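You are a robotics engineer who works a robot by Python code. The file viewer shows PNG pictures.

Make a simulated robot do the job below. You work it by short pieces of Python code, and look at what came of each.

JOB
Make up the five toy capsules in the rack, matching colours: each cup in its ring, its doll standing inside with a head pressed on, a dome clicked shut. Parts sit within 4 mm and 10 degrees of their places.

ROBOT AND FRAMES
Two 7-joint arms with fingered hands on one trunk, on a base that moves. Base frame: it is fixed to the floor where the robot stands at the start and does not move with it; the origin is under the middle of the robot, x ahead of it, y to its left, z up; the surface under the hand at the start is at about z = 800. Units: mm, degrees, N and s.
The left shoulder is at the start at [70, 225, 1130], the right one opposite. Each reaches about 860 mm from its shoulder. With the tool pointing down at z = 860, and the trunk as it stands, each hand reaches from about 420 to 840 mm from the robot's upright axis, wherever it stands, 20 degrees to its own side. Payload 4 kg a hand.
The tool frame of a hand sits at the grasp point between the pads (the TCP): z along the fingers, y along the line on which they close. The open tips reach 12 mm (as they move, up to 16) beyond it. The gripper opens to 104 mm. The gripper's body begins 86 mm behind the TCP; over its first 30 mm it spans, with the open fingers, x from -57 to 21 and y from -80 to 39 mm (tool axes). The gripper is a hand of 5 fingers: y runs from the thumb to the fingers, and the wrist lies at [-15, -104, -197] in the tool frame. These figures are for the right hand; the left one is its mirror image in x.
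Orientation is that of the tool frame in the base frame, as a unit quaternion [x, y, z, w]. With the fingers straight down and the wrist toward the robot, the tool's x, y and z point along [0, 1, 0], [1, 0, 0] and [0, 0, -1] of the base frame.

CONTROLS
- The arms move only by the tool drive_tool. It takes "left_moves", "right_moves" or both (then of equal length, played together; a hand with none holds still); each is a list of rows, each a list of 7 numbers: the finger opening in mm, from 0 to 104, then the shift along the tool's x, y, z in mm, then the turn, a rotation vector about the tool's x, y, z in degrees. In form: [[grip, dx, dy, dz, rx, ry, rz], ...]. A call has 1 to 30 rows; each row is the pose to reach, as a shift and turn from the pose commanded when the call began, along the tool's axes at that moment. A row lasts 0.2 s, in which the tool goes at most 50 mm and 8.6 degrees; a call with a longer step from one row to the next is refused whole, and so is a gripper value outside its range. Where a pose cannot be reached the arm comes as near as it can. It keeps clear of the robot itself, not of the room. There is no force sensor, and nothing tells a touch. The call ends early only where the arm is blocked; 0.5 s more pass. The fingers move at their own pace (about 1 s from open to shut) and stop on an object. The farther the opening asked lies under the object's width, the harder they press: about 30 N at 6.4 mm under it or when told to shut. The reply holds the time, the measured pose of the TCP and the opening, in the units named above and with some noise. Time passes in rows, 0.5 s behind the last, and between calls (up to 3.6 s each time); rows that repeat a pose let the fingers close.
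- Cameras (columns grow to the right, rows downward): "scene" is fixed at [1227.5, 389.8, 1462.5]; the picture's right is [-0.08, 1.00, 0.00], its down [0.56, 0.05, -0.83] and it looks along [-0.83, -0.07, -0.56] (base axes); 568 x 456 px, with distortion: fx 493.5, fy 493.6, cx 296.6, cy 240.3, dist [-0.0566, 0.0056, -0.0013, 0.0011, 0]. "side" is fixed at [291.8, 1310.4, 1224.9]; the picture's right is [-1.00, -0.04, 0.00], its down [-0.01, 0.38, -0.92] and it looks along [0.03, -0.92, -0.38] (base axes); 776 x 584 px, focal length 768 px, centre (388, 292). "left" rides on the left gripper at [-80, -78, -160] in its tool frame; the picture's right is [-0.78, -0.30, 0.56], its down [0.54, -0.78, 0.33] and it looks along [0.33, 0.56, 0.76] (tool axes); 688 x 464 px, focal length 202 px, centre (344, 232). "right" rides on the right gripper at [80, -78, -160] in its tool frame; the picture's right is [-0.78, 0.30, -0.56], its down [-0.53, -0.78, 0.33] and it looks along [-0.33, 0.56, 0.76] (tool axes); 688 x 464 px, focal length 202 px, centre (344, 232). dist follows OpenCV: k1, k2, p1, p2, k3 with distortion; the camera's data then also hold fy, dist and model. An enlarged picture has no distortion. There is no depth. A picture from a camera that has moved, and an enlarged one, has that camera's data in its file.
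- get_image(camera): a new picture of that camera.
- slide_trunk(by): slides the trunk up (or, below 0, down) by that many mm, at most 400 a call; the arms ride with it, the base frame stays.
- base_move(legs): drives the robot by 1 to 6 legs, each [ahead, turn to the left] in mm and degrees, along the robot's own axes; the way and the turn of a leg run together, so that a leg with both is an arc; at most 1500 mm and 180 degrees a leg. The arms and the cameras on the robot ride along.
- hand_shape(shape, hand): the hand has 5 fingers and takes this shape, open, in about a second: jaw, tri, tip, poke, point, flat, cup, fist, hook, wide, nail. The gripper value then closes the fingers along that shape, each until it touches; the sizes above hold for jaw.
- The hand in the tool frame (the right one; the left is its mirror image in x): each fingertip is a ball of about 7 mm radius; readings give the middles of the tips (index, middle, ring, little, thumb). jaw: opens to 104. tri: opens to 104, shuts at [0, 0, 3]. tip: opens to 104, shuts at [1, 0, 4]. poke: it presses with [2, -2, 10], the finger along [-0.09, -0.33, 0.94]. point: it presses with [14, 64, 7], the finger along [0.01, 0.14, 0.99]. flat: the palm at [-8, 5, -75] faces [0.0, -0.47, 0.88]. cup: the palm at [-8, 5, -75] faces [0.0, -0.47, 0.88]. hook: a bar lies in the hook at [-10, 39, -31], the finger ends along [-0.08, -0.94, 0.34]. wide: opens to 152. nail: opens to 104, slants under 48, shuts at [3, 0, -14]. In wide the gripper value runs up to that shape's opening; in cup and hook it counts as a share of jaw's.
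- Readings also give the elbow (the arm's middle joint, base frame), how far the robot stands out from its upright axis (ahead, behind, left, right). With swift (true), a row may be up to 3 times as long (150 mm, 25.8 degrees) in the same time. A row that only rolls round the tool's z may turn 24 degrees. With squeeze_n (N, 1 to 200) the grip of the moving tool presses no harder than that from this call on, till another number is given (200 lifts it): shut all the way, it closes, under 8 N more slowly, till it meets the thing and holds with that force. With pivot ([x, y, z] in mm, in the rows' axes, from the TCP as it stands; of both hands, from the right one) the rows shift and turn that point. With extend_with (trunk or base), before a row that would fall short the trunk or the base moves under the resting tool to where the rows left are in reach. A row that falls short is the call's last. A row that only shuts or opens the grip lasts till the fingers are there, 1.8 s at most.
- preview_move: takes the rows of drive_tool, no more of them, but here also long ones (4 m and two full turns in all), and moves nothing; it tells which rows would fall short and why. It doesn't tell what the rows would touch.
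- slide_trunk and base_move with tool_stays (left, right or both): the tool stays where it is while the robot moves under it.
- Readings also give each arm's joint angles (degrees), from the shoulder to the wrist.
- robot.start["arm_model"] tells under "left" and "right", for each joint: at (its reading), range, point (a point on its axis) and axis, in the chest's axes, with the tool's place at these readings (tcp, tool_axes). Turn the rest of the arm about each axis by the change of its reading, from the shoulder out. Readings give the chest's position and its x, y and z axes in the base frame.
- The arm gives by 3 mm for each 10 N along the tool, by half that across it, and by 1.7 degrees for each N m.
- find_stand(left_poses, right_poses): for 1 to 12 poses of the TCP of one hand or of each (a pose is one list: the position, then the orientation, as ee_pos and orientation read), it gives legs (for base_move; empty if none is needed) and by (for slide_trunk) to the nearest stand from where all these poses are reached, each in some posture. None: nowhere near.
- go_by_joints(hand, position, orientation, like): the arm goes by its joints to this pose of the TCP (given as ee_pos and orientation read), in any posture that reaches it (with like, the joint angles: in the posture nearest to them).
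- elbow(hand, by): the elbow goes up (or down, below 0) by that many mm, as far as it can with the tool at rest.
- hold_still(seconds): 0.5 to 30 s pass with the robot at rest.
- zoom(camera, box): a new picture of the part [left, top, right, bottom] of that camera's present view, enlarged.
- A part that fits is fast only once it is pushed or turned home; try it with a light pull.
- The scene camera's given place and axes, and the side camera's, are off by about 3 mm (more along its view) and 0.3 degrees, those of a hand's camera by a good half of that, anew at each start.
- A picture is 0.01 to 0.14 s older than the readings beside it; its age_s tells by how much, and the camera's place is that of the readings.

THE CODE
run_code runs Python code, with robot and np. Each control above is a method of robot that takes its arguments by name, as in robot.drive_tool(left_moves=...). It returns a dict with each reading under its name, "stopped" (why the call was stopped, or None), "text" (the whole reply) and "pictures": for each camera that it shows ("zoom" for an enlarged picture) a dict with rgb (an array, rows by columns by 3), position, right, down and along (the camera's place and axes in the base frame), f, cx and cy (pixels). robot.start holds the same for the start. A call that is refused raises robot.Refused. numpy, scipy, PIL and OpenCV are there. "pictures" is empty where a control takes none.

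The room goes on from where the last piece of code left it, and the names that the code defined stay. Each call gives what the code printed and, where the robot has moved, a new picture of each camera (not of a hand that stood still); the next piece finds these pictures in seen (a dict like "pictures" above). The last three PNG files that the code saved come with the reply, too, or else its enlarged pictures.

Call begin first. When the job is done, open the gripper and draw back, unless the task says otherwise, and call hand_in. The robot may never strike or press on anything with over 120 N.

Request:
begin()

```text
The code runs in /workdir/runs/start0.
time_s: 0.0
left_ee_pos: [411.9, 429.5, 1023.5]
left_orientation: [0.707, 0.707, 0.0, 0.0]
left_width: 103.6
left_shape: jaw
left_fingertips: [[-5.6, 58.3, 3.2], [10.4, 59.5, 4.5], [28.0, 60.3, -0.1], [43.0, 57.8, -18.6], [0.3, -58.4, 2.4]]
left_joint angles: [3.6, 66.9, 32.9, 124.2, 72.6, -98.4, 20.2]
left_elbow: [93.2, 534.5, 1009.9]
right_ee_pos: [524.1, 2.7, 1080.5]
right_orientation: [0.708, 0.707, 0.0, 0.001]
right_width: 103.8
right_shape: jaw
right_fingertips: [[6.0, 57.7, 2.6], [-11.0, 59.9, 4.2], [-27.3, 58.5, 0.8], [-42.9, 57.0, -18.4], [0.1, -59.3, 1.9]]
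right_joint angles: [93.0, 15.7, -66.7, 101.7, -120.7, 107.1, -105.5]
right_elbow: [393.5, -296.9, 1155.5]
trunk travel left (down, up): [-625.0, 315.0]
robot x, y, heading: [0.1, 0.4, 0.2]
stands out: [601.0, 270.0, 607.0, 363.0]
chest position: [1.2, 0.6, 1130.3]
chest axes: [[1.0, 0.0, -0.0002], [0.0, 1.0, -0.0002], [0.0002, 0.0002, 1.0]]
at 0 s; pictures: scene, right, left, side
```

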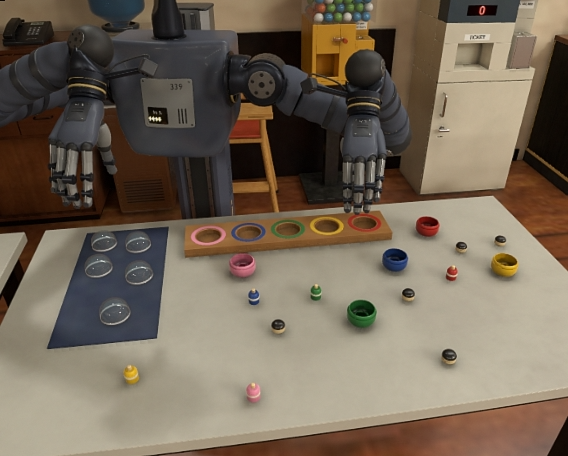

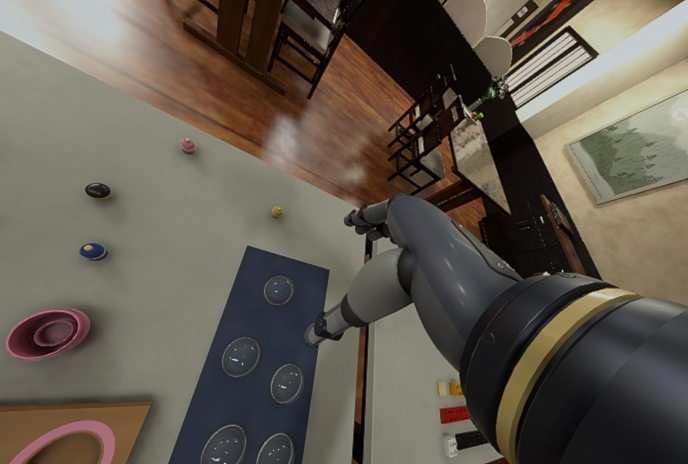

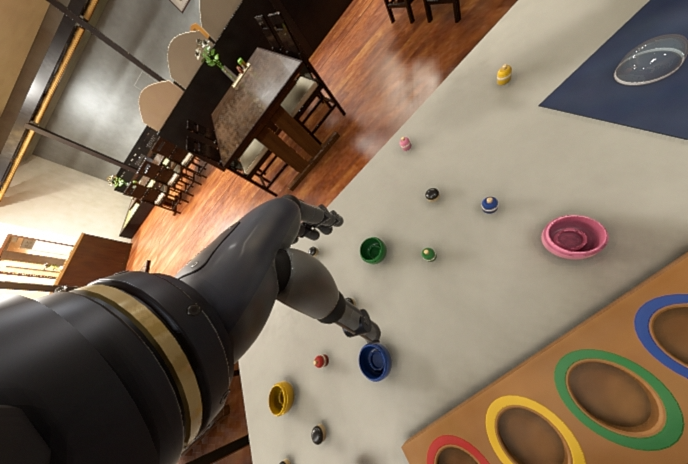

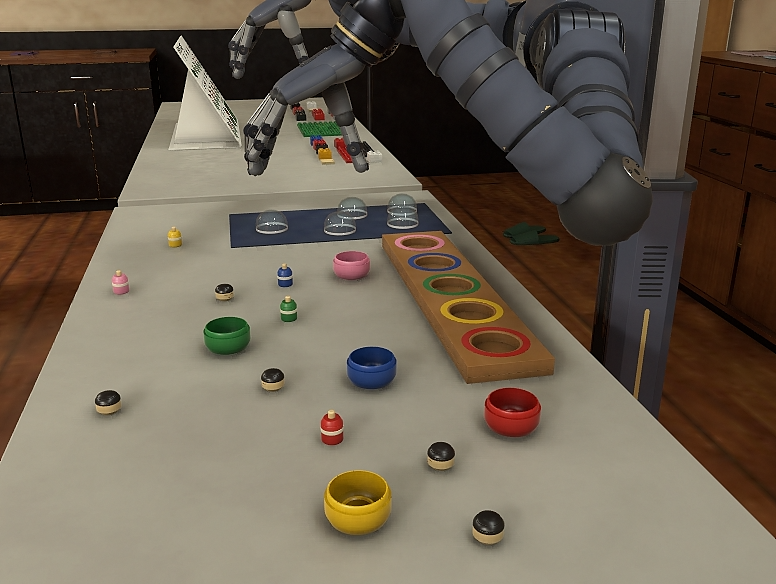

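```python
print(robot.start.keys())
for k,v in robot.start['pictures'].items():
    print(k,{a:(b if a!='rgb' else b.shape) for a,b in v.items()})
print(robot.start['arm_model'])
r=robot.zoom(camera='side',box=[300,380,560,575])
r=robot.zoom(camera='side',box=[200,180,460,375])
r=robot.zoom(camera='side',box=[340,220,580,400])
```

```text
dict_keys(['stopped', 'text', 'time_s', 'left_ee_pos', 'left_orientation', 'left_width', 'left_shape', 'left_fingertips', 'left_joint angles', 'left_elbow', 'right_ee_pos', 'right_orientation', 'right_width', 'right_shape', 'right_fingertips', 'right_joint angles', 'right_elbow', 'trunk travel left (down, up)', 'robot x, y, heading', 'stands out', 'chest position', 'chest axes', 'pictures', 'arm_model'])
scene {'position': array([1227.5,  389.8, 1462.5]), 'right': array([-0.0813,  0.9967,  0.    ]), 'down': array([ 0.5587,  0.0456, -0.8281]), 'along': array([-0.8254, -0.0674, -0.5605]), 'f': 493.5, 'cx': 296.6, 'cy': 240.3, 'fy': 493.6, 'dist': array([-0.0566,  0.0056, -0.0013,  0.0011,  0.    ]), 'model': 'radial', 'age_s': 0.05, 'rgb': (456, 568, 3)}
right {'position': array([ 447.4,   82. , 1241.4]), 'right': array([ 0.2971, -0.7753,  0.5573]), 'down': array([-0.7759, -0.5363, -0.3323]), 'along': array([ 0.5566, -0.3337, -0.7609]), 'f': 201.5, 'cx': 344.0, 'cy': 232.0, 'age_s': 0.047, 'rgb': (464, 688, 3)}
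left {'position': array([ 334.4,  350.2, 1183. ]), 'right': array([-0.2975, -0.7767, -0.5552]), 'down': array([-0.7768,  0.535 , -0.3324]), 'along': array([ 0.5551,  0.3324, -0.7624]), 'f': 201.5, 'cx': 344.0, 'cy': 232.0, 'age_s': 0.038, 'rgb': (464, 688, 3)}
side {'position': array([ 291.8, 1310.4, 1224.9]), 'right': array([-0.9994, -0.0358,  0.    ]), 'down': array([-0.0136,  0.3801, -0.9248]), 'along': array([ 0.0331, -0.9242, -0.3804]), 'f': 768.1, 'cx': 388.0, 'cy': 292.0, 'age_s': 0.1, 'rgb': (584, 776, 3)}
{'left': {'at': [3.57, 66.93, 32.86, 124.25, 72.6, -98.38, 20.22], 'range': [[-66.0, 170.0], [-23.0, 147.0], [-147.0, 147.0], [2.0, 144.0], [-164.0, 164.0], [-115.0, 115.0], [-172.0, 172.0]], 'point': [[69.8, 154.8, 0.1], [69.8, 224.8, 0.1], [72.2, 315.9, -38.6], [94.0, 532.7, -117.9], [168.4, 516.3, -51.1], [306.1, 444.2, 91.2], [339.2, 444.2, 47.3]], 'axis': [[0.0, -1.0, -0.0002], [0.9981, 0.0, 0.0624], [-0.0245, -0.9201, 0.3909], [0.5898, -0.329, -0.7375], [-0.6535, 0.3421, -0.6752], [-0.2764, -0.9383, -0.2079], [-0.6018, 0.0003, 0.7986]], 'slides': [False, False, False, False, False, False, False], 'tcp': [410.6, 429.2, -106.1], 'tool_axes': [[0.0004, 1.0, -0.0001], [1.0, -0.0004, 0.0], [0.0, -0.0001, -1.0]]}, 'right': {'at': [93.02, 15.71, -66.75, 101.71, -120.73, 107.07, -105.53], 'range': [[-66.0, 170.0], [-23.0, 147.0], [-147.0, 147.0], [2.0, 144.0], [-164.0, 164.0], [-115.0, 115.0], [-172.0, 172.0]], 'point': [[69.8, -155.2, 0.0], [69.8, -225.2, 0.0], [165.0, -252.0, 5.1], [391.6, -296.9, 24.9], [414.1, -207.2, 66.2], [420.0, -13.1, 148.1], [453.1, -13.1, 104.2]], 'axis': [[0.0, -1.0, -0.0002], [0.0528, 0.0002, -0.9986], [0.9613, -0.2708, 0.0508], [-0.1553, -0.3802, 0.9118], [0.0278, 0.9209, 0.3887], [-0.7695, 0.2679, -0.5797], [0.6018, 0.0002, -0.7987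]], 'slides': [False, False, False, False, False, False, False], 'tcp': [524.4, 1.9, -49.2], 'tool_axes': [[0.0, 1.0, 0.0003], [1.0, 0.0, -0.0001], [-0.0001, 0.0003, -1.0]]}}
at 0 s; pictures: 002_zoom.png, 003_zoom.png, 004_zoom.png
```

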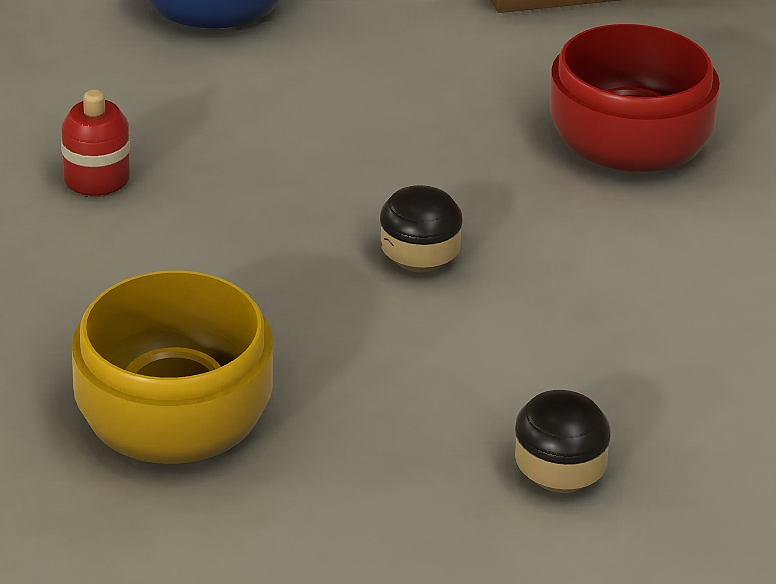

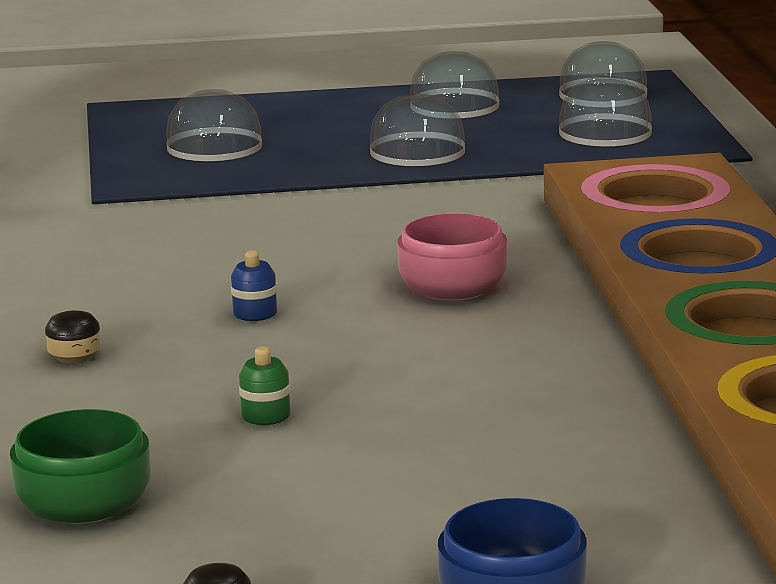

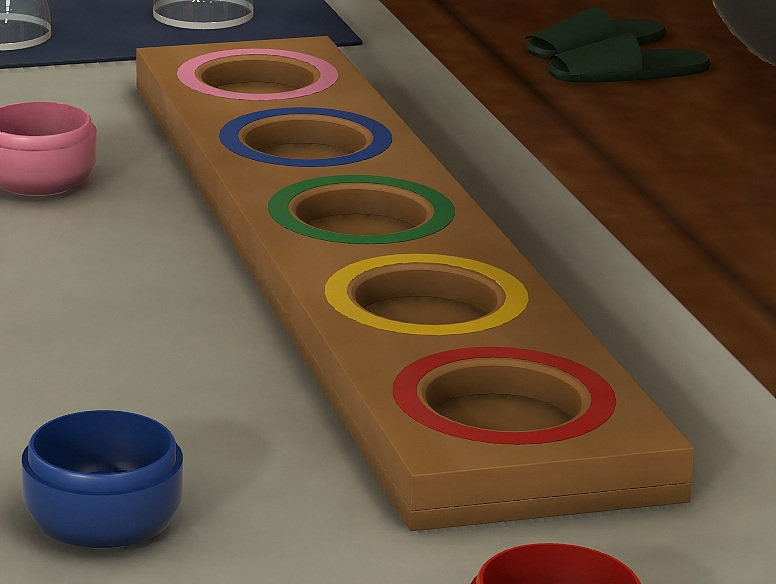

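```python
import cv2, pickle, time
from PIL import Image, ImageDraw
from scipy.spatial.transform import Rotation as Rot
np.set_printoptions(precision=2,suppress=True)
def ray(c,u,v):
    fy=c.get('fy',c['f'])
    if 'dist' in c and c['dist'] is not None and np.any(c['dist']):
        K=np.array([[c['f'],0,c['cx']],[0,fy,c['cy']],[0,0,1]])
        x,y=cv2.undistortPoints(np.array([[[u,v]]],float),K,np.array(c['dist']))[0,0]
    else:
        x=(u-c['cx'])/c['f']; y=(v-c['cy'])/fy
    d=c['along']+x*c['right']+y*c['down']
    return np.array(c['position']),d/np.linalg.norm(d)
def onz(c,u,v,z):
    o,d=ray(c,u,v); return o+d*(z-o[2])/d[2]
def proj(c,P):
    P=np.atleast_2d(P)-c['position']
    z=P@c['along']; x=P@c['right']/z; y=P@c['down']/z
    if 'dist' in c and c['dist'] is not None and np.any(c['dist']):
        k1,k2,p1,p2,k3=c['dist']; r2=x*x+y*y; s=1+k1*r2+k2*r2**2+k3*r2**3
        x,y=x*s+2*p1*x*y+p2*(r2+2*x*x), y*s+p1*(r2+2*y*y)+2*p2*x*y
    return np.stack([c['cx']+c['f']*x,c['cy']+c.get('fy',c['f'])*y],-1)
def tri(rays):
    A=np.zeros((3,3));b=np.zeros(3)
    for o,d in rays:
        M=np.eye(3)-np.outer(d,d);A+=M;b+=M@o
    p=np.linalg.solve(A,b)
    return p,[np.linalg.norm(np.cross(p-o,d)) for o,d in rays]
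S0=robot.start['pictures']['scene'];D0=robot.start['pictures']['side']
pts={'cup_y':((505,261),(358,489)),'cup_r':((427.5,222),(513,400)),'cup_b':((395,256),(372,356)),'cup_g':((361.5,308.5),(226,327)),'cup_p':((242.5,260),(351,258)),
'doll_r':((452,267),(331.5,411)),'doll_g':((316,285),(288.5,297)),'doll_b':((254,290),(284.5,265)),'doll_p':((253.5,384),(120,272)),'doll_y':((130.5,366),(174,228)),
'h1':((500.5,240),(488,526)),'h2':((461.5,247),(441,455)),'h3':((408.5,295),(272.5,379)),'h4':((449.5,356),(108,402)),'h5':((278.5,326),(224,292)),
'ring_r':((365.5,222.5),(496,342)),'ring_y':((327,226),(472,311)),'ring_g':((288,229),(451,285)),'ring_b':((248.5,232),(434,262)),'ring_p':((209,235.5),(419,243))}
for k,(a,b) in pts.items():
    print(k,*tri([ray(S0,*a),ray(D0,*b)]))
r=robot.zoom(camera='scene',box=[40,210,230,360])
r=robot.zoom(camera='scene',box=[180,200,400,340])
r=robot.zoom(camera='scene',box=[380,200,540,330])
```

```text
cup_y [335.32 774.26 825.24] [np.float64(1.592300250443569), np.float64(1.5923002504436898)]
cup_r [188.49 625.14 826.96] [np.float64(1.1210796793646833), np.float64(1.121079679364773)]
cup_b [337.29 534.05 827.37] [np.float64(0.7796121704485526), np.float64(0.7796121704486915)]
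cup_g [519.52 457.46 827.64] [np.float64(4.065022769185647), np.float64(4.065022769185863)]
cup_p [386.   205.22 828.98] [np.float64(3.84281671778077), np.float64(3.8428167177806274)]
doll_r [370.12 652.79 827.56] [np.float64(2.015551676431656), np.float64(2.015551676431618)]
doll_g [457.14 367.04 829.87] [np.float64(2.7803768630767083), np.float64(2.78037686307677)]
doll_b [482.42 244.82 829.71] [np.float64(2.550698245326886), np.float64(2.5506982453270095)]
doll_p [715.86 280.32 829.56] [np.float64(3.6920578693282864), np.float64(3.692057869328535)]
doll_y [698.77  70.36 830.65] [np.float64(4.106966308799546), np.float64(4.106966308799474)]
h1 [226.73 796.19 808.16] [np.float64(1.9805905275110367), np.float64(1.98059052751107)]
h2 [262.85 696.69 808.01] [np.float64(1.464381868258439), np.float64(1.4643818682585672)]
h3 [447.06 555.21 808.45] [np.float64(2.1534856570986105), np.float64(2.1534856570987277)]
h4 [611.05 611.28 809.32] [np.float64(3.667965665478009), np.float64(3.6679656654780803)]
h5 [560.27 302.63 809.69] [np.float64(3.5633592225798956), np.float64(3.563359222579762)]
ring_r [191.16 475.17 819.29] [np.float64(1.3128518943367489), np.float64(1.3128518943366976)]
ring_y [213.74 381.46 818.46] [np.float64(1.4093370110773944), np.float64(1.4093370110773147)]
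ring_g [237.13 288.83 818.82] [np.float64(2.407683390001418), np.float64(2.4076833900016017)]
ring_b [259.58 196.67 819.82] [np.float64(2.4929684675162913), np.float64(2.4929684675161448)]
ring_p [282.47 106.33 819.92] [np.float64(2.6246874967184985), np.float64(2.624687496718562)]
at 0 s; pictures: 005_zoom.png, 006_zoom.png, 007_zoom.png
```

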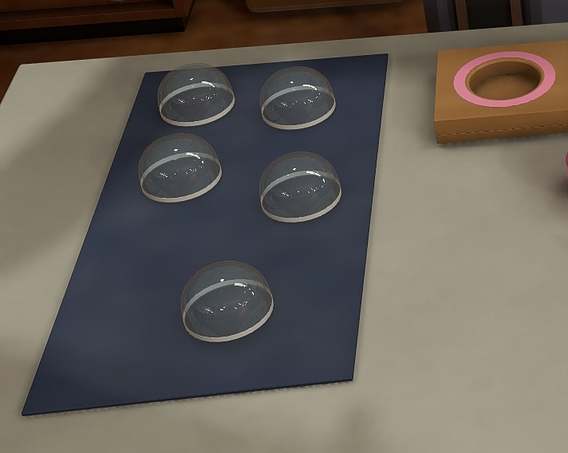

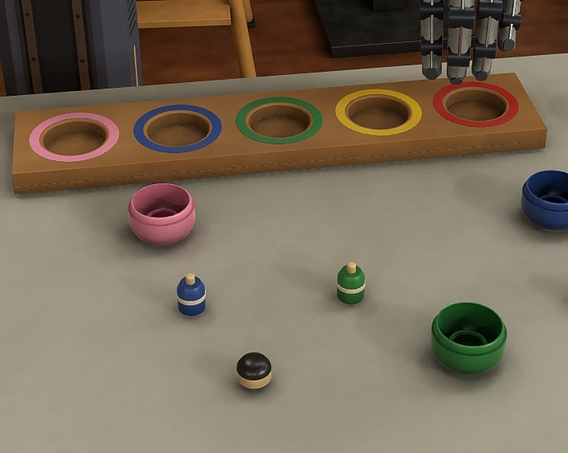

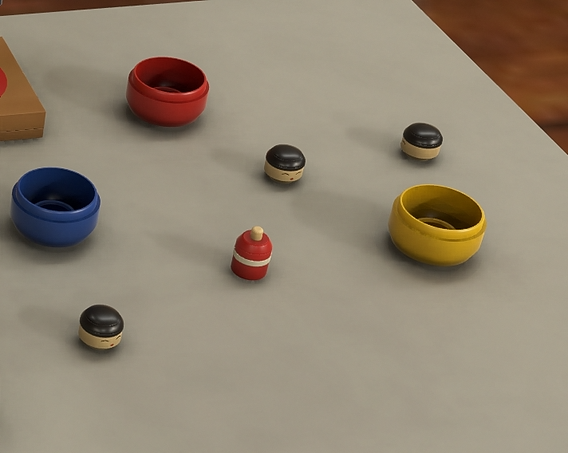

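```python
Z={}
def zm(cam,u,v,w=None):
    W,H=(776,584) if cam=='side' else (568,456) if cam=='scene' else (688,464)
    w=w or W/6; h=w*H/W
    l=min(max(u-w/2,0),W-w); t=min(max(v-h/2,0),H-h)
    r=robot.zoom(camera=cam,box=[int(round(l)),int(round(t)),int(round(l+w)),int(round(t+h))])
    return r['pictures']['zoom']
Z['cy']=zm('side',358,500); Z['dr']=zm('side',332,428); Z['h1']=zm('side',465,495)
for k in Z: print(k,{a:(b if a!='rgb' else b.shape) for a,b in Z[k].items()})
```

```text
cy {'position': array([ 291.8, 1310.4, 1224.9]), 'right': array([-1.  , -0.04,  0.  ]), 'down': array([-0.01,  0.38, -0.92]), 'along': array([ 0.03, -0.92, -0.38]), 'f': 4577.5, 'cx': 566.8, 'cy': -947.5, 'age_s': 0.1, 'rgb': (584, 776, 3)}
dr {'position': array([ 291.8, 1310.4, 1224.9]), 'right': array([-1.  , -0.04,  0.  ]), 'down': array([-0.01,  0.38, -0.92]), 'along': array([ 0.03, -0.92, -0.38]), 'f': 4577.5, 'cx': 721.7, 'cy': -518.4, 'age_s': 0.1, 'rgb': (584, 776, 3)}
h1 {'position': array([ 291.8, 1310.4, 1224.9]), 'right': array([-1.  , -0.04,  0.  ]), 'down': array([-0.01,  0.38, -0.92]), 'along': array([ 0.03, -0.92, -0.38]), 'f': 4577.5, 'cx': -70.9, 'cy': -917.7, 'age_s': 0.1, 'rgb': (584, 776, 3)}
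at 0 s; pictures: 008_zoom.png, 009_zoom.png, 010_zoom.png
```

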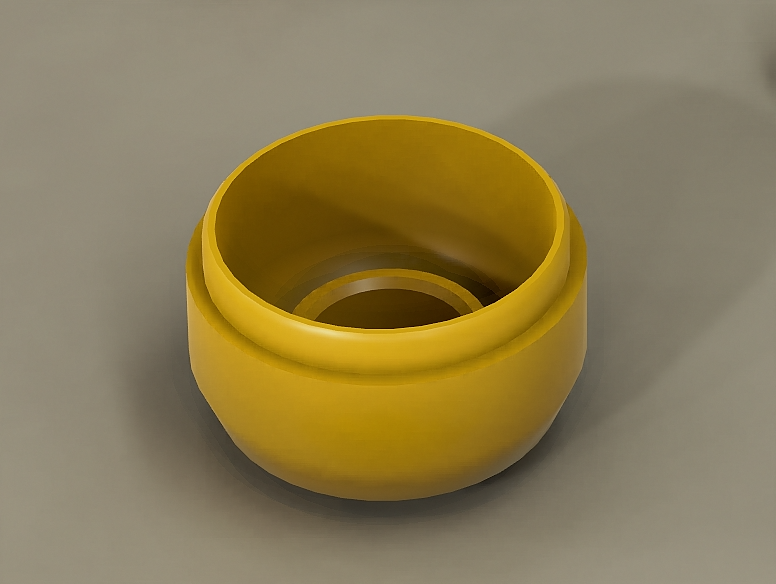

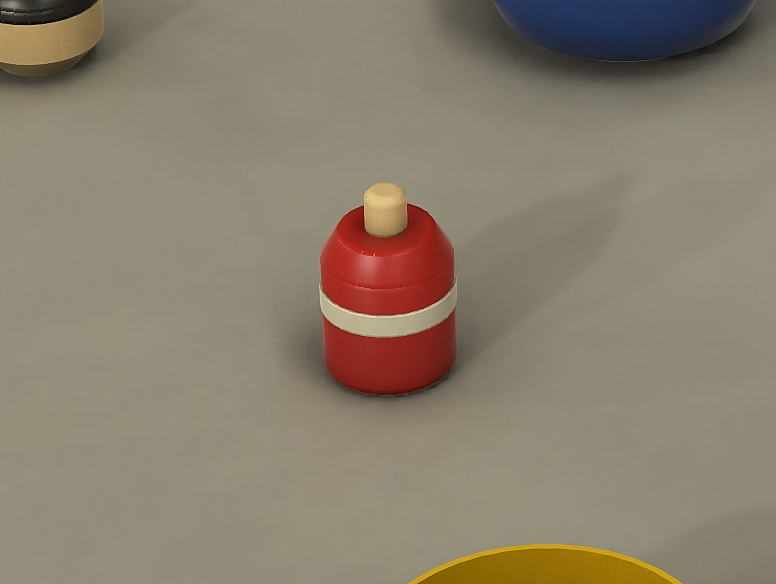

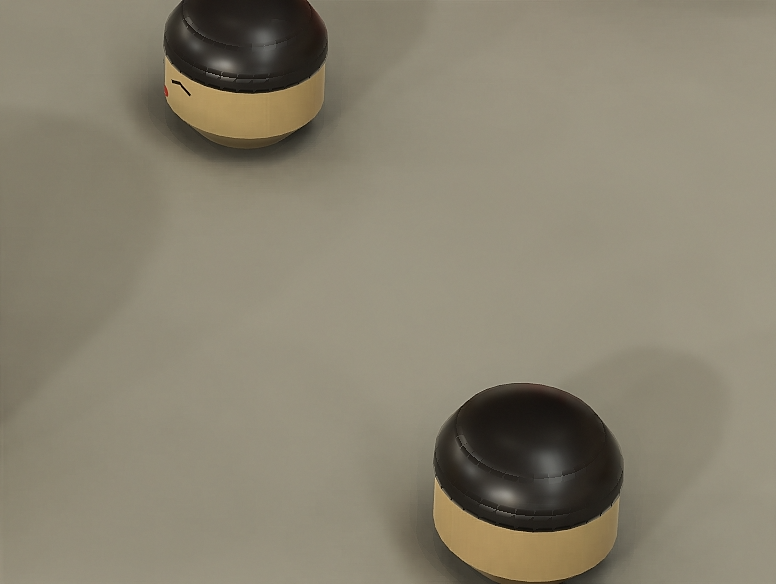

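```python
Z['dm']=zm('side',272,222,90); Z['rr']=zm('side',500,345); Z['cg_s']=zm('scene',361,313)
```

```text
at 0 s; pictures: 011_zoom.png, 012_zoom.png, 013_zoom.png
```

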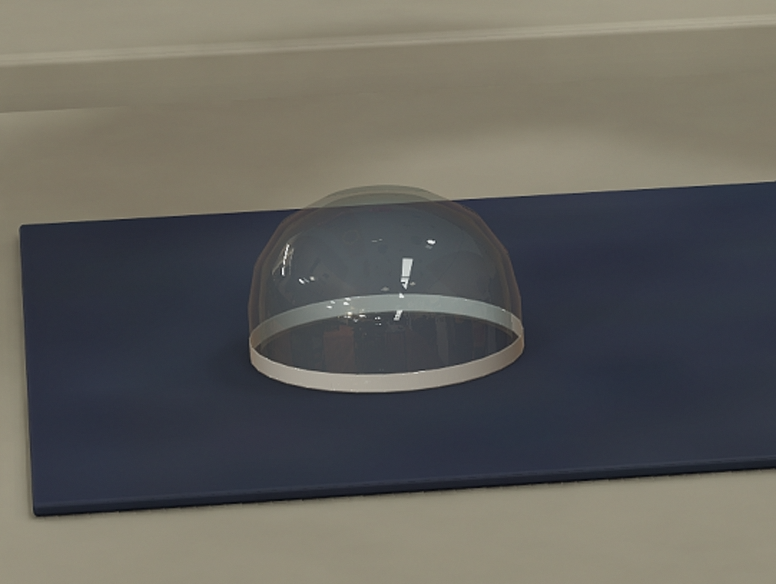

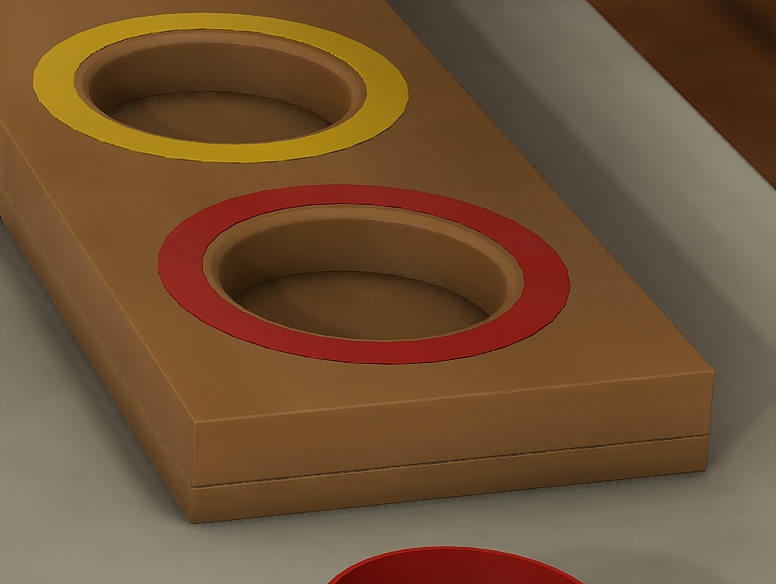

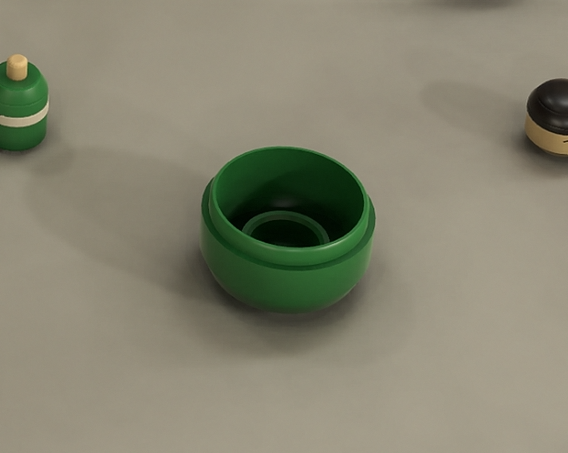

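```python
th=np.radians(13.9);E1=np.array([np.cos(th),np.sin(th),0]);E2=np.array([-np.sin(th),np.cos(th),0])
def tf(p): return np.array([p@E1,p@E2,p[2]])
for n,uv in {'tab nearR':(46,230),'tab nearL':(494,197),'tab farR':(0,456),'tab far':(567,396),'tab far2':(95,455),'t2':(26,233)}.items(): print(n,tf(onz(S0,*uv,796)))
for n,uv in {'chair leg':(277,212),'gum base':(325,203),'ticket':(412,193),'cab':(130,213),'cab2':(60,222)}.items(): print(n,tf(onz(S0,*uv,0)),onz(S0,*uv,0))
for n,uv in {'cab':(740,316),'cab2':(690,275),'slip':(530,238)}.items(): print(n,tf(onz(D0,*uv,0)),onz(D0,*uv,0))
for n,uv in {'d1':(104,246),'d2':(138,245),'d3':(98.5,270),'d4':(139,275.5),'d5':(115,316)}.items(): print(n,onz(S0,*uv,799),tf(onz(S0,*uv,799)))
def Rdown(az,tilt=0):
    # tool y at azimuth az (deg); z down
    a=np.radians(az); y=np.array([np.cos(a),np.sin(a),0]); z=np.array([0,0,-1.]); x=np.cross(y,z)
    R=np.stack([x,y,z],1)
    return R@Rot.from_euler('x',tilt,degrees=True).as_matrix()
def Q(R): return Rot.from_matrix(R).as_quat().tolist()
print(Q(Rdown(0)))
print(robot.find_stand(left_poses=[[191,475,840]+Q(Rdown(0)),[282,106,840]+Q(Rdown(0))]))
r=robot.zoom(camera='scene',box=[130,90,350,266])
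```

```text
tab nearR [ 166.47 -376.37  796.  ]
tab nearL [189.21 820.19 796.  ]
tab farR [ 810.42 -288.83  796.  ]
tab far [843.57 611.85 796.  ]
tab far2 [ 827.58 -146.05  796.  ]
t2 [ 172.78 -423.94  796.  ]
chair leg [-1153.72   365.16     0.  ] [-1207.66    77.31     0.  ]
gum base [-1211.42   660.55     0.  ] [-1334.63   350.19     0.  ]
ticket [-1247.38  1217.33     0.  ] [-1503.28   882.03     0.  ]
cab [-1281.    -479.11     0.  ] [-1128.4   -772.81     0.  ]
cab2 [-1244.7   -866.58     0.  ] [-1000.08 -1140.21     0.  ]
cab [-1305.23 -1190.31     0.  ] [ -981.07 -1469.01     0.  ]
cab2 [-1363.64 -1631.51     0.  ] [ -931.77 -1911.32     0.  ]
slip [ -863.52 -2267.5      0.  ] [ -293.51 -2408.54     0.  ]
d1 [ 312.25 -145.09  799.  ] [ 268.25 -215.85  799.  ]
d2 [301.3  -64.77 799.  ] [ 276.92 -135.26  799.  ]
d3 [ 404.08 -119.59  799.  ] [ 363.52 -213.16  799.  ]
d4 [415.32 -21.91 799.  ] [ 397.89 -121.04  799.  ]
d5 [545.25 -25.33 799.  ] [ 523.2  -155.57  799.  ]
[0.7071067811865475, 0.7071067811865475, 0.0, 0.0]
{'stopped': None, 'text': 'legs: []\nby: 200.0', 'legs': [], 'by': 200.0, 'pictures': {}}
at 0 s; pictures: scene, side, 015_zoom.png
```

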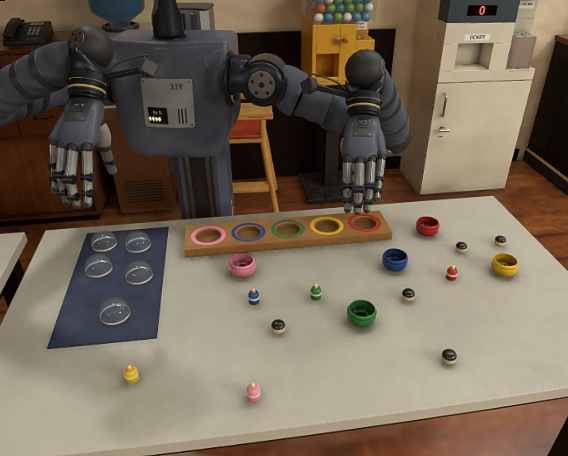

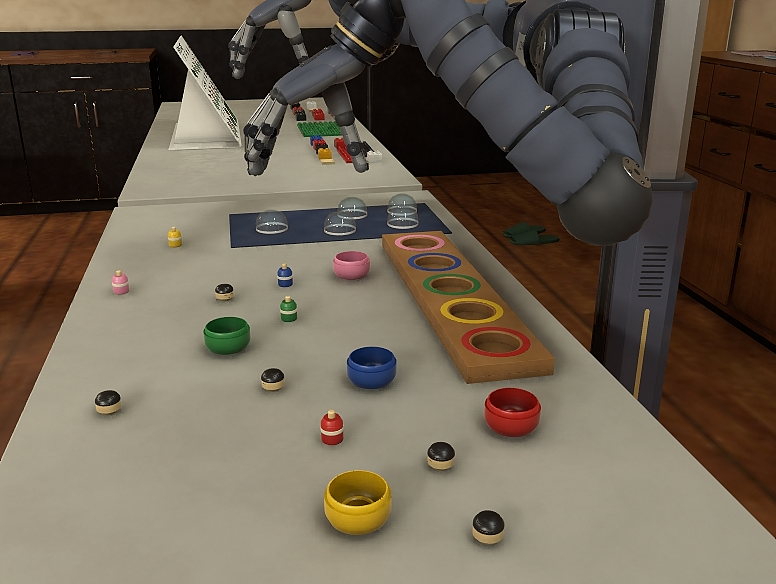

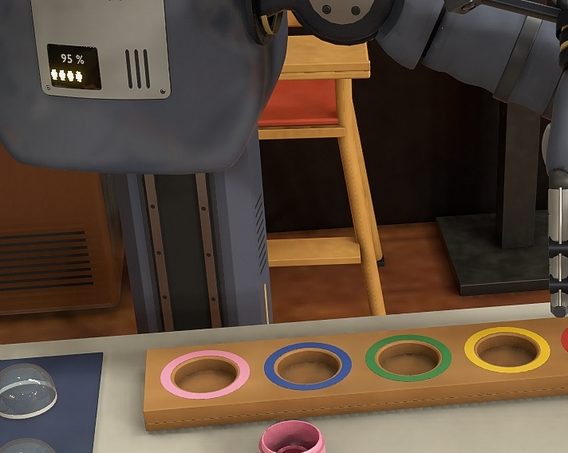

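```python
from scipy.optimize import least_squares
AM=robot.start['arm_model']
def fk(hand,q,full=False):
    m=AM[hand]; R=np.eye(3); t=np.zeros(3); pts=[]
    for i in range(7):
        a=np.array(m['axis'][i]);a=a/np.linalg.norm(a); p=np.array(m['point'][i])
        pts.append(R@p+t)
        Ri=Rot.from_rotvec(a*np.radians(q[i]-m['at'][i])).as_matrix()
        t=t+R@(p-Ri@p); R=R@Ri
    T=R@np.array(m['tcp'])+t; RT=R@np.array(m['tool_axes']).T
    return (T,RT,pts) if full else (T,RT)
def fkJ(hand,q):
    m=AM[hand]; R=np.eye(3); t=np.zeros(3); P=[];A=[]
    for i in range(7):
        a=np.array(m['axis'][i]);a=a/np.linalg.norm(a); p=np.array(m['point'][i])
        P.append(R@p+t);A.append(R@a)
        th=np.radians(q[i]-m['at'][i]);K=np.array([[0,-a[2],a[1]],[a[2],0,-a[0]],[-a[1],a[0],0]])
        Ri=np.eye(3)+np.sin(th)*K+(1-np.cos(th))*K@K
        t=t+R@(p-Ri@p); R=R@Ri
    T=R@np.array(m['tcp'])+t; RT=R@np.array(m['tool_axes']).T
    P=np.array(P);A=np.array(A)
    J=np.vstack([np.cross(A,T-P).T,200*A.T])
    return T,RT,J,P
def ik(hand,p,R,q0,iters=60):
    rg=np.array(AM[hand]['range']);mid=rg.mean(1);hw=(rg[:,1]-rg[:,0])/2
    q=np.array(q0,float)
    for it in range(iters):
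        T,RT,J,P=fkJ(hand,q)
        e=np.r_[p-T,200*Rot.from_matrix(R@RT.T).as_rotvec()]
        Jp=J.T@np.linalg.inv(J@J.T+100*np.eye(6))
        g=-((q-mid)/hw)**7*0.15 if it<iters-8 else np.zeros(7)
        dq=Jp@e+(np.eye(7)-Jp@J)@g
        dq*=min(1,0.3/np.abs(dq).max()) if np.abs(dq).max()>0 else 1
        q=np.clip(q+np.degrees(dq),rg[:,0],rg[:,1])
    marg=np.minimum(q-rg[:,0],rg[:,1]-q).min()
    return q,np.linalg.norm(e),marg,P[3]
for hand in ['left','right']:
    T,R,P=fk(hand,AM[hand]['at'],True);print(hand,T,np.array(P))
# reach map for left hand in chest frame
q0=AM['left']['at']
for dz in [-300,-420]:
  for az in [0,-45,-90]:
    print('dz',dz,'az',az)
    for x in [300,400,500,600,700,800]:
        s=''
        for y in [-200,-100,0,100,200,300,400,500]:
            q,e,m,el=ik('left',np.array([x,y,dz]),Rdown(az),q0,40)
            s+=('%4d'%m if e<2 else '   .')
        print(x,s)
```

```text
left [ 410.6  429.2 -106.1] [[  69.8  154.8    0.1]
 [  69.8  224.8    0.1]
 [  72.2  315.9  -38.6]
 [  94.   532.7 -117.9]
 [ 168.4  516.3  -51.1]
 [ 306.1  444.2   91.2]
 [ 339.2  444.2   47.3]]
right [524.4   1.9 -49.2] [[  69.8 -155.2    0. ]
 [  69.8 -225.2    0. ]
 [ 165.  -252.     5.1]
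 [ 391.6 -296.9   24.9]
 [ 414.1 -207.2   66.2]
 [ 420.   -13.1  148.1]
 [ 453.1  -13.1  104.2]]
dz -300 az 0
300    1   5   .   .   .   .   2  19
400    7   7   6   6   2   5  15  29
500    8  17  16  20  21  23  31  45
600    2  20  27  30  34  41  47  50
700    .   9  26  38  43  47  50  41
800    .   .   .   5  22  11   .   .
dz -300 az -45
300   16  14   0   .   .   3  17  25
400   19  28  16  10  10  18  30  33
500   18  33  35  30  30  36  41  36
600   12  27  40  44  45  43  40  35
700    .  14  29  40  47  44  24   .
800    .   .   .   .   .   .   .   .
dz -300 az -90
300   22  21  10   5   8  16  23  17
400   21  36  29  25  26  31  27  20
500   17  32  38  35  32  27  22  14
600    .  21  35  33  29  24  17   .
700    .   .   .   .   .   .   .   .
800    .   .   .   .   .   .   .   .
dz -420 az 0
300    7  14  18   8   3   6  16  30
400    8  18  22  19  16  18  27  40
500    6  22  30  35  32  35  42  56
600    .  17  31  43  48  54  59  61
700    .   .  20  33  43  50  45  11
800    .   .   .   .   .   .   .   .
dz -420 az -45
300   19  26  14   8   9  16  29  33
400   19  34  28  22  23  30  41  39
500   16  31  43  41  41  47  48  41
600    6  24  36  47  55  53  48  26
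700    .   .  22  34  39  27   .   .
800    .   .   .   .   .   .   .   .
dz -420 az -90
300   23  33  23  19  20  28  30  25
400   20  35  40  36  38  34  29  23
500   13  29  41  41  37  32  26  19
600    .  14  29  40  35  29   .   .
700    .   .   .   .   .   .   .   .
800    .   .   .   .   .   .   .   .
at 0 s; pictures: none, as the robot has not moved
```

```python
L=[]
for i in range(8):
    r=robot.hold_still(seconds=0.5); L.append(r['left_ee_pos']+r['left_orientation']+r['right_ee_pos']+r['robot x, y, heading']+[r['left_width']])
L=np.array(L);np.set_printoptions(precision=3,suppress=True,linewidth=200);print(L.mean(0),L.std(0),sep='\n');print(r['left_orientation'],r['left_ee_pos'])
r=robot.get_image(camera='left');print(r.keys(),r['text'])
r=robot.zoom(camera='left',box=[300,200,415,277]);print(r.keys(),{a:b for a,b in r['pictures']['zoom'].items() if a!='rgb'})
P0={k:tri([ray(S0,*a),ray(D0,*b)])[0] for k,(a,b) in pts.items()}
for n,uv in {'d1':(104,246),'d2':(138,245),'d3':(98.5,270),'d4':(139,275.5),'d5':(115,316)}.items(): P0[n]=onz(S0,*uv,799)
t0=time.time()
V0={}
for k,p in P0.items():
    c=np.array([p[0],p[1],815.])
    V0[k]=[zm('scene',*proj(S0,c)[0]),zm('side',*proj(D0,c)[0])]
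print(time.time()-t0)
pickle.dump((P0,V0),open('v0.pkl','wb'))
```

```text
[ 411.9    429.5   1023.513    0.707    0.707    0.       0.     524.1      2.7   1080.575    0.1      0.4      0.2    103.6  ]
[0.    0.    0.033 0.    0.    0.    0.    0.    0.    0.043 0.    0.    0.    0.   ]
[0.707, 0.707, 0.0, 0.0] [411.9, 429.5, 1023.5]
dict_keys(['stopped', 'text', 'taken', 'pictures']) taken
dict_keys(['stopped', 'text', '5.98 times; it has an f, cx and cy of its own', 'pictures']) {'position': array([ 334.4,  350.2, 1183. ]), 'right': array([-0.297, -0.777, -0.555]), 'down': array([-0.777,  0.535, -0.332]), 'along': array([ 0.555,  0.333, -0.762]), 'f': 1205.4, 'cx': 263.2, 'cy': 193.1, 'age_s': 0.021}
37.831632137298584
at 4 s; pictures: scene, side, 074_zoom.png, 075_zoom.png, 076_zoom.png
```

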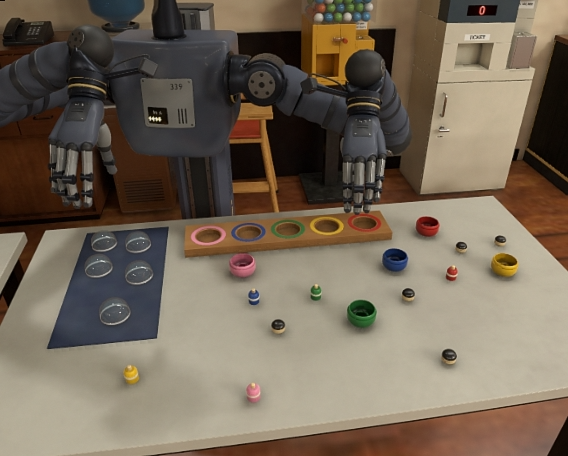

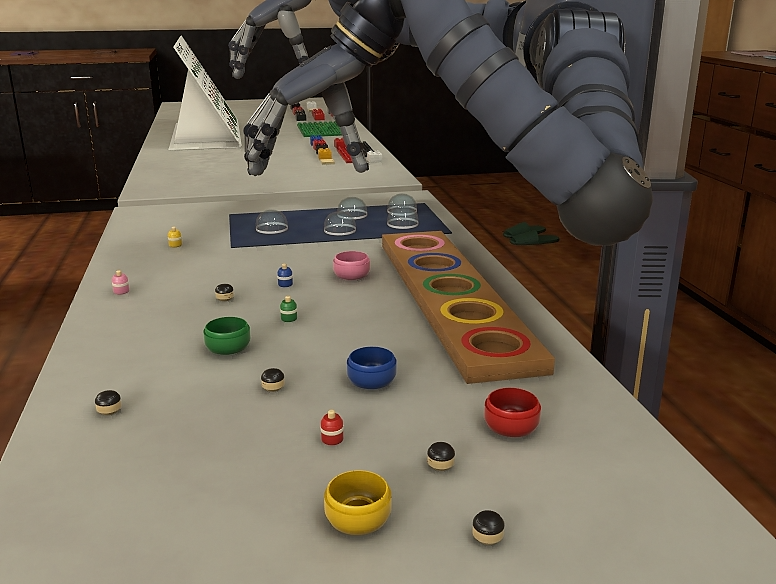

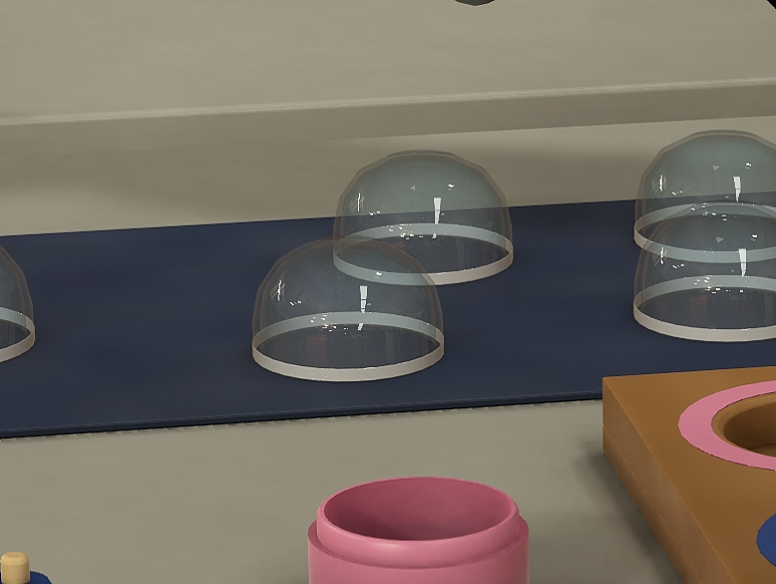

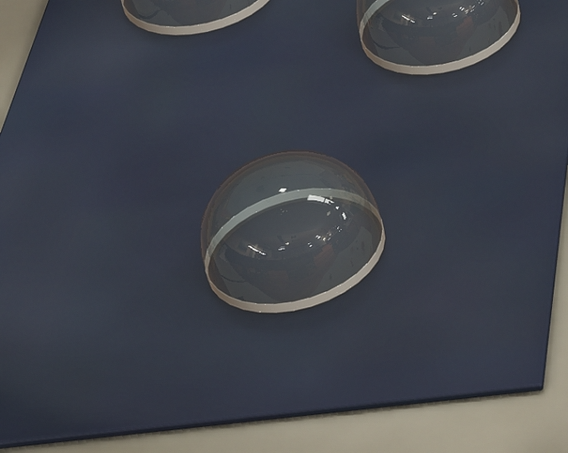

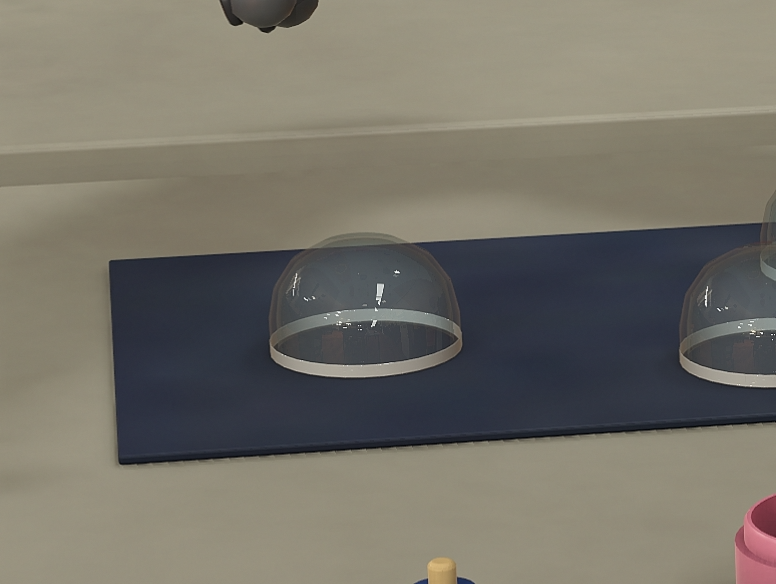

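```python
r=robot.slide_trunk(by=120);print(r['text'])
r=robot.base_move(legs=[[-300,0],[0,50]]);print(r['text'])
```

```text
time_s: 6.1
left_ee_pos: [412.4, 428.7, 1143.6]
left_orientation: [0.707, 0.707, 0.0, 0.0]
left_width: 103.6
left_shape: jaw
left_fingertips: [[-5.6, 58.3, 3.2], [10.4, 59.5, 4.5], [28.0, 60.3, -0.1], [43.0, 57.8, -18.6], [0.3, -58.4, 2.4]]
left_joint angles: [3.6, 66.9, 32.7, 124.2, 72.5, -98.3, 20.2]
left_elbow: [93.3, 530.0, 1130.8]
right_ee_pos: [523.7, 2.8, 1199.6]
right_orientation: [0.708, 0.707, 0.0, 0.0]
right_width: 103.8
right_shape: jaw
right_fingertips: [[6.0, 57.7, 2.6], [-11.0, 59.9, 4.2], [-27.3, 58.5, 0.8], [-42.9, 57.0, -18.4], [0.1, -59.3, 1.9]]
right_joint angles: [92.9, 15.8, -66.8, 101.8, -120.8, 107.1, -105.5]
right_elbow: [389.7, -298.2, 1273.1]
trunk travel left (down, up): [-745.0, 195.0]
robot x, y, heading: [0.1, 0.4, 0.2]
stands out: [601.0, 270.0, 607.0, 363.0]
chest position: [0.2, 0.0, 1250.0]
chest axes: [[1.0, 0.0, -0.0005], [0.0, 1.0, -0.0002], [0.0005, 0.0002, 1.0]]
time_s: 10.6
left_ee_pos: [-376.5, 590.3, 1143.9]
left_orientation: [0.336, 0.942, 0.001, 0.0]
left_width: 103.6
left_shape: jaw
left_fingertips: [[-5.6, 58.3, 3.2], [10.4, 59.5, 4.5], [28.0, 60.3, -0.1], [43.0, 57.8, -18.6], [0.3, -58.4, 2.4]]
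left_joint angles: [3.7, 67.0, 32.8, 124.1, 72.6, -98.3, 20.2]
left_elbow: [-656.9, 411.9, 1130.4]
right_ee_pos: [26.5, 407.5, 1200.9]
right_orientation: [0.336, 0.942, 0.0, 0.0]
right_width: 103.8
right_shape: jaw
right_fingertips: [[6.0, 57.7, 2.6], [-11.0, 59.9, 4.2], [-27.3, 58.5, 0.8], [-42.9, 57.0, -18.4], [0.1, -59.3, 1.9]]
right_joint angles: [93.0, 15.7, -66.8, 101.7, -120.7, 107.1, -105.5]
right_elbow: [174.5, 116.8, 1275.9]
trunk travel left (down, up): [-745.0, 195.0]
robot x, y, heading: [-307.3, 1.5, 50.7]
stands out: [601.0, 270.0, 606.0, 364.0]
chest position: [-304.0, -0.2, 1249.6]
chest axes: [[0.6336, 0.7737, -0.0003], [-0.7737, 0.6336, 0.0003], [0.0004, 0.0001, 1.0]]
at 11 s; pictures: scene, right, left, side
```

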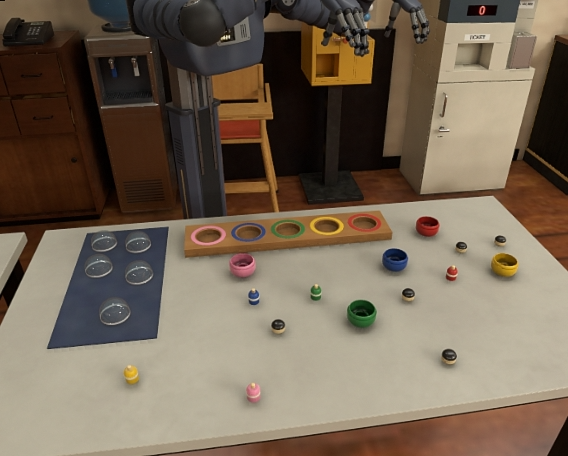

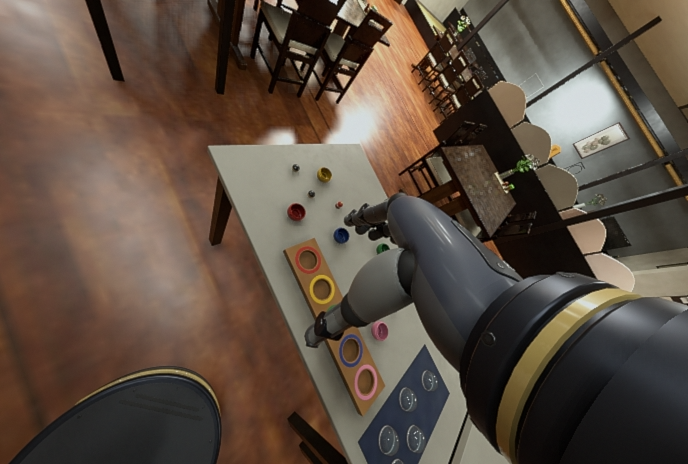

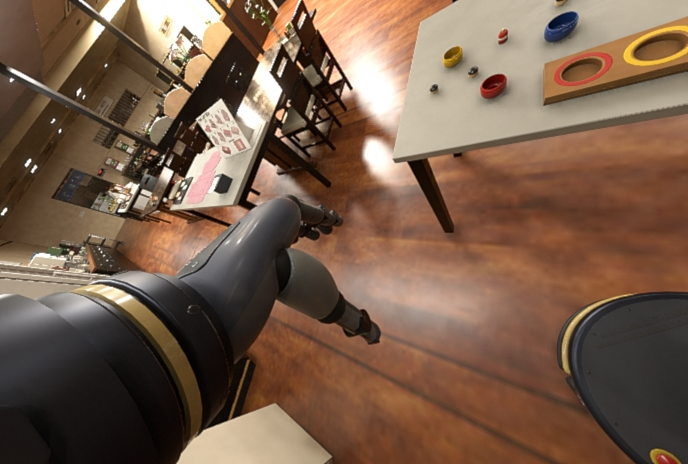

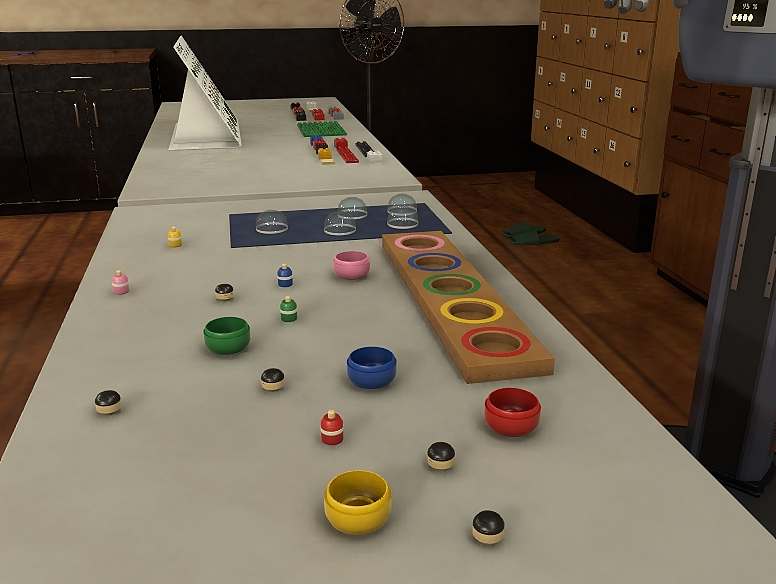

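```python
r=robot.base_move(legs=[[215,0],[0,-37]]);print(r['text'])
```

```text
time_s: 14.2
left_ee_pos: [131.5, 683.9, 1143.5]
left_orientation: [0.619, 0.785, 0.0, 0.0]
left_width: 103.7
left_shape: jaw
left_fingertips: [[-5.6, 58.3, 3.2], [10.4, 59.5, 4.5], [28.0, 60.3, -0.1], [43.0, 57.8, -18.6], [0.3, -58.4, 2.4]]
left_joint angles: [3.7, 67.0, 32.7, 124.1, 72.6, -98.3, 20.1]
left_elbow: [-197.0, 707.3, 1135.0]
right_ee_pos: [342.2, 296.1, 1201.6]
right_orientation: [0.618, 0.786, 0.0, 0.0]
right_width: 104.0
right_shape: jaw
right_fingertips: [[6.0, 57.7, 2.6], [-11.0, 59.9, 4.2], [-27.3, 58.5, 0.8], [-42.9, 57.0, -18.4], [0.1, -59.3, 1.9]]
right_joint angles: [93.1, 15.7, -66.8, 101.7, -120.6, 107.1, -105.5]
right_elbow: [282.8, -26.1, 1277.8]
trunk travel left (down, up): [-745.0, 195.0]
robot x, y, heading: [-167.0, 170.6, 13.4]
stands out: [600.0, 270.0, 607.0, 362.0]
chest position: [-166.1, 170.4, 1250.9]
chest axes: [[0.9722, 0.2342, 0.0001], [-0.2342, 0.9722, -0.0008], [-0.0003, 0.0007, 1.0]]
at 14 s; pictures: scene, right, left, side
```

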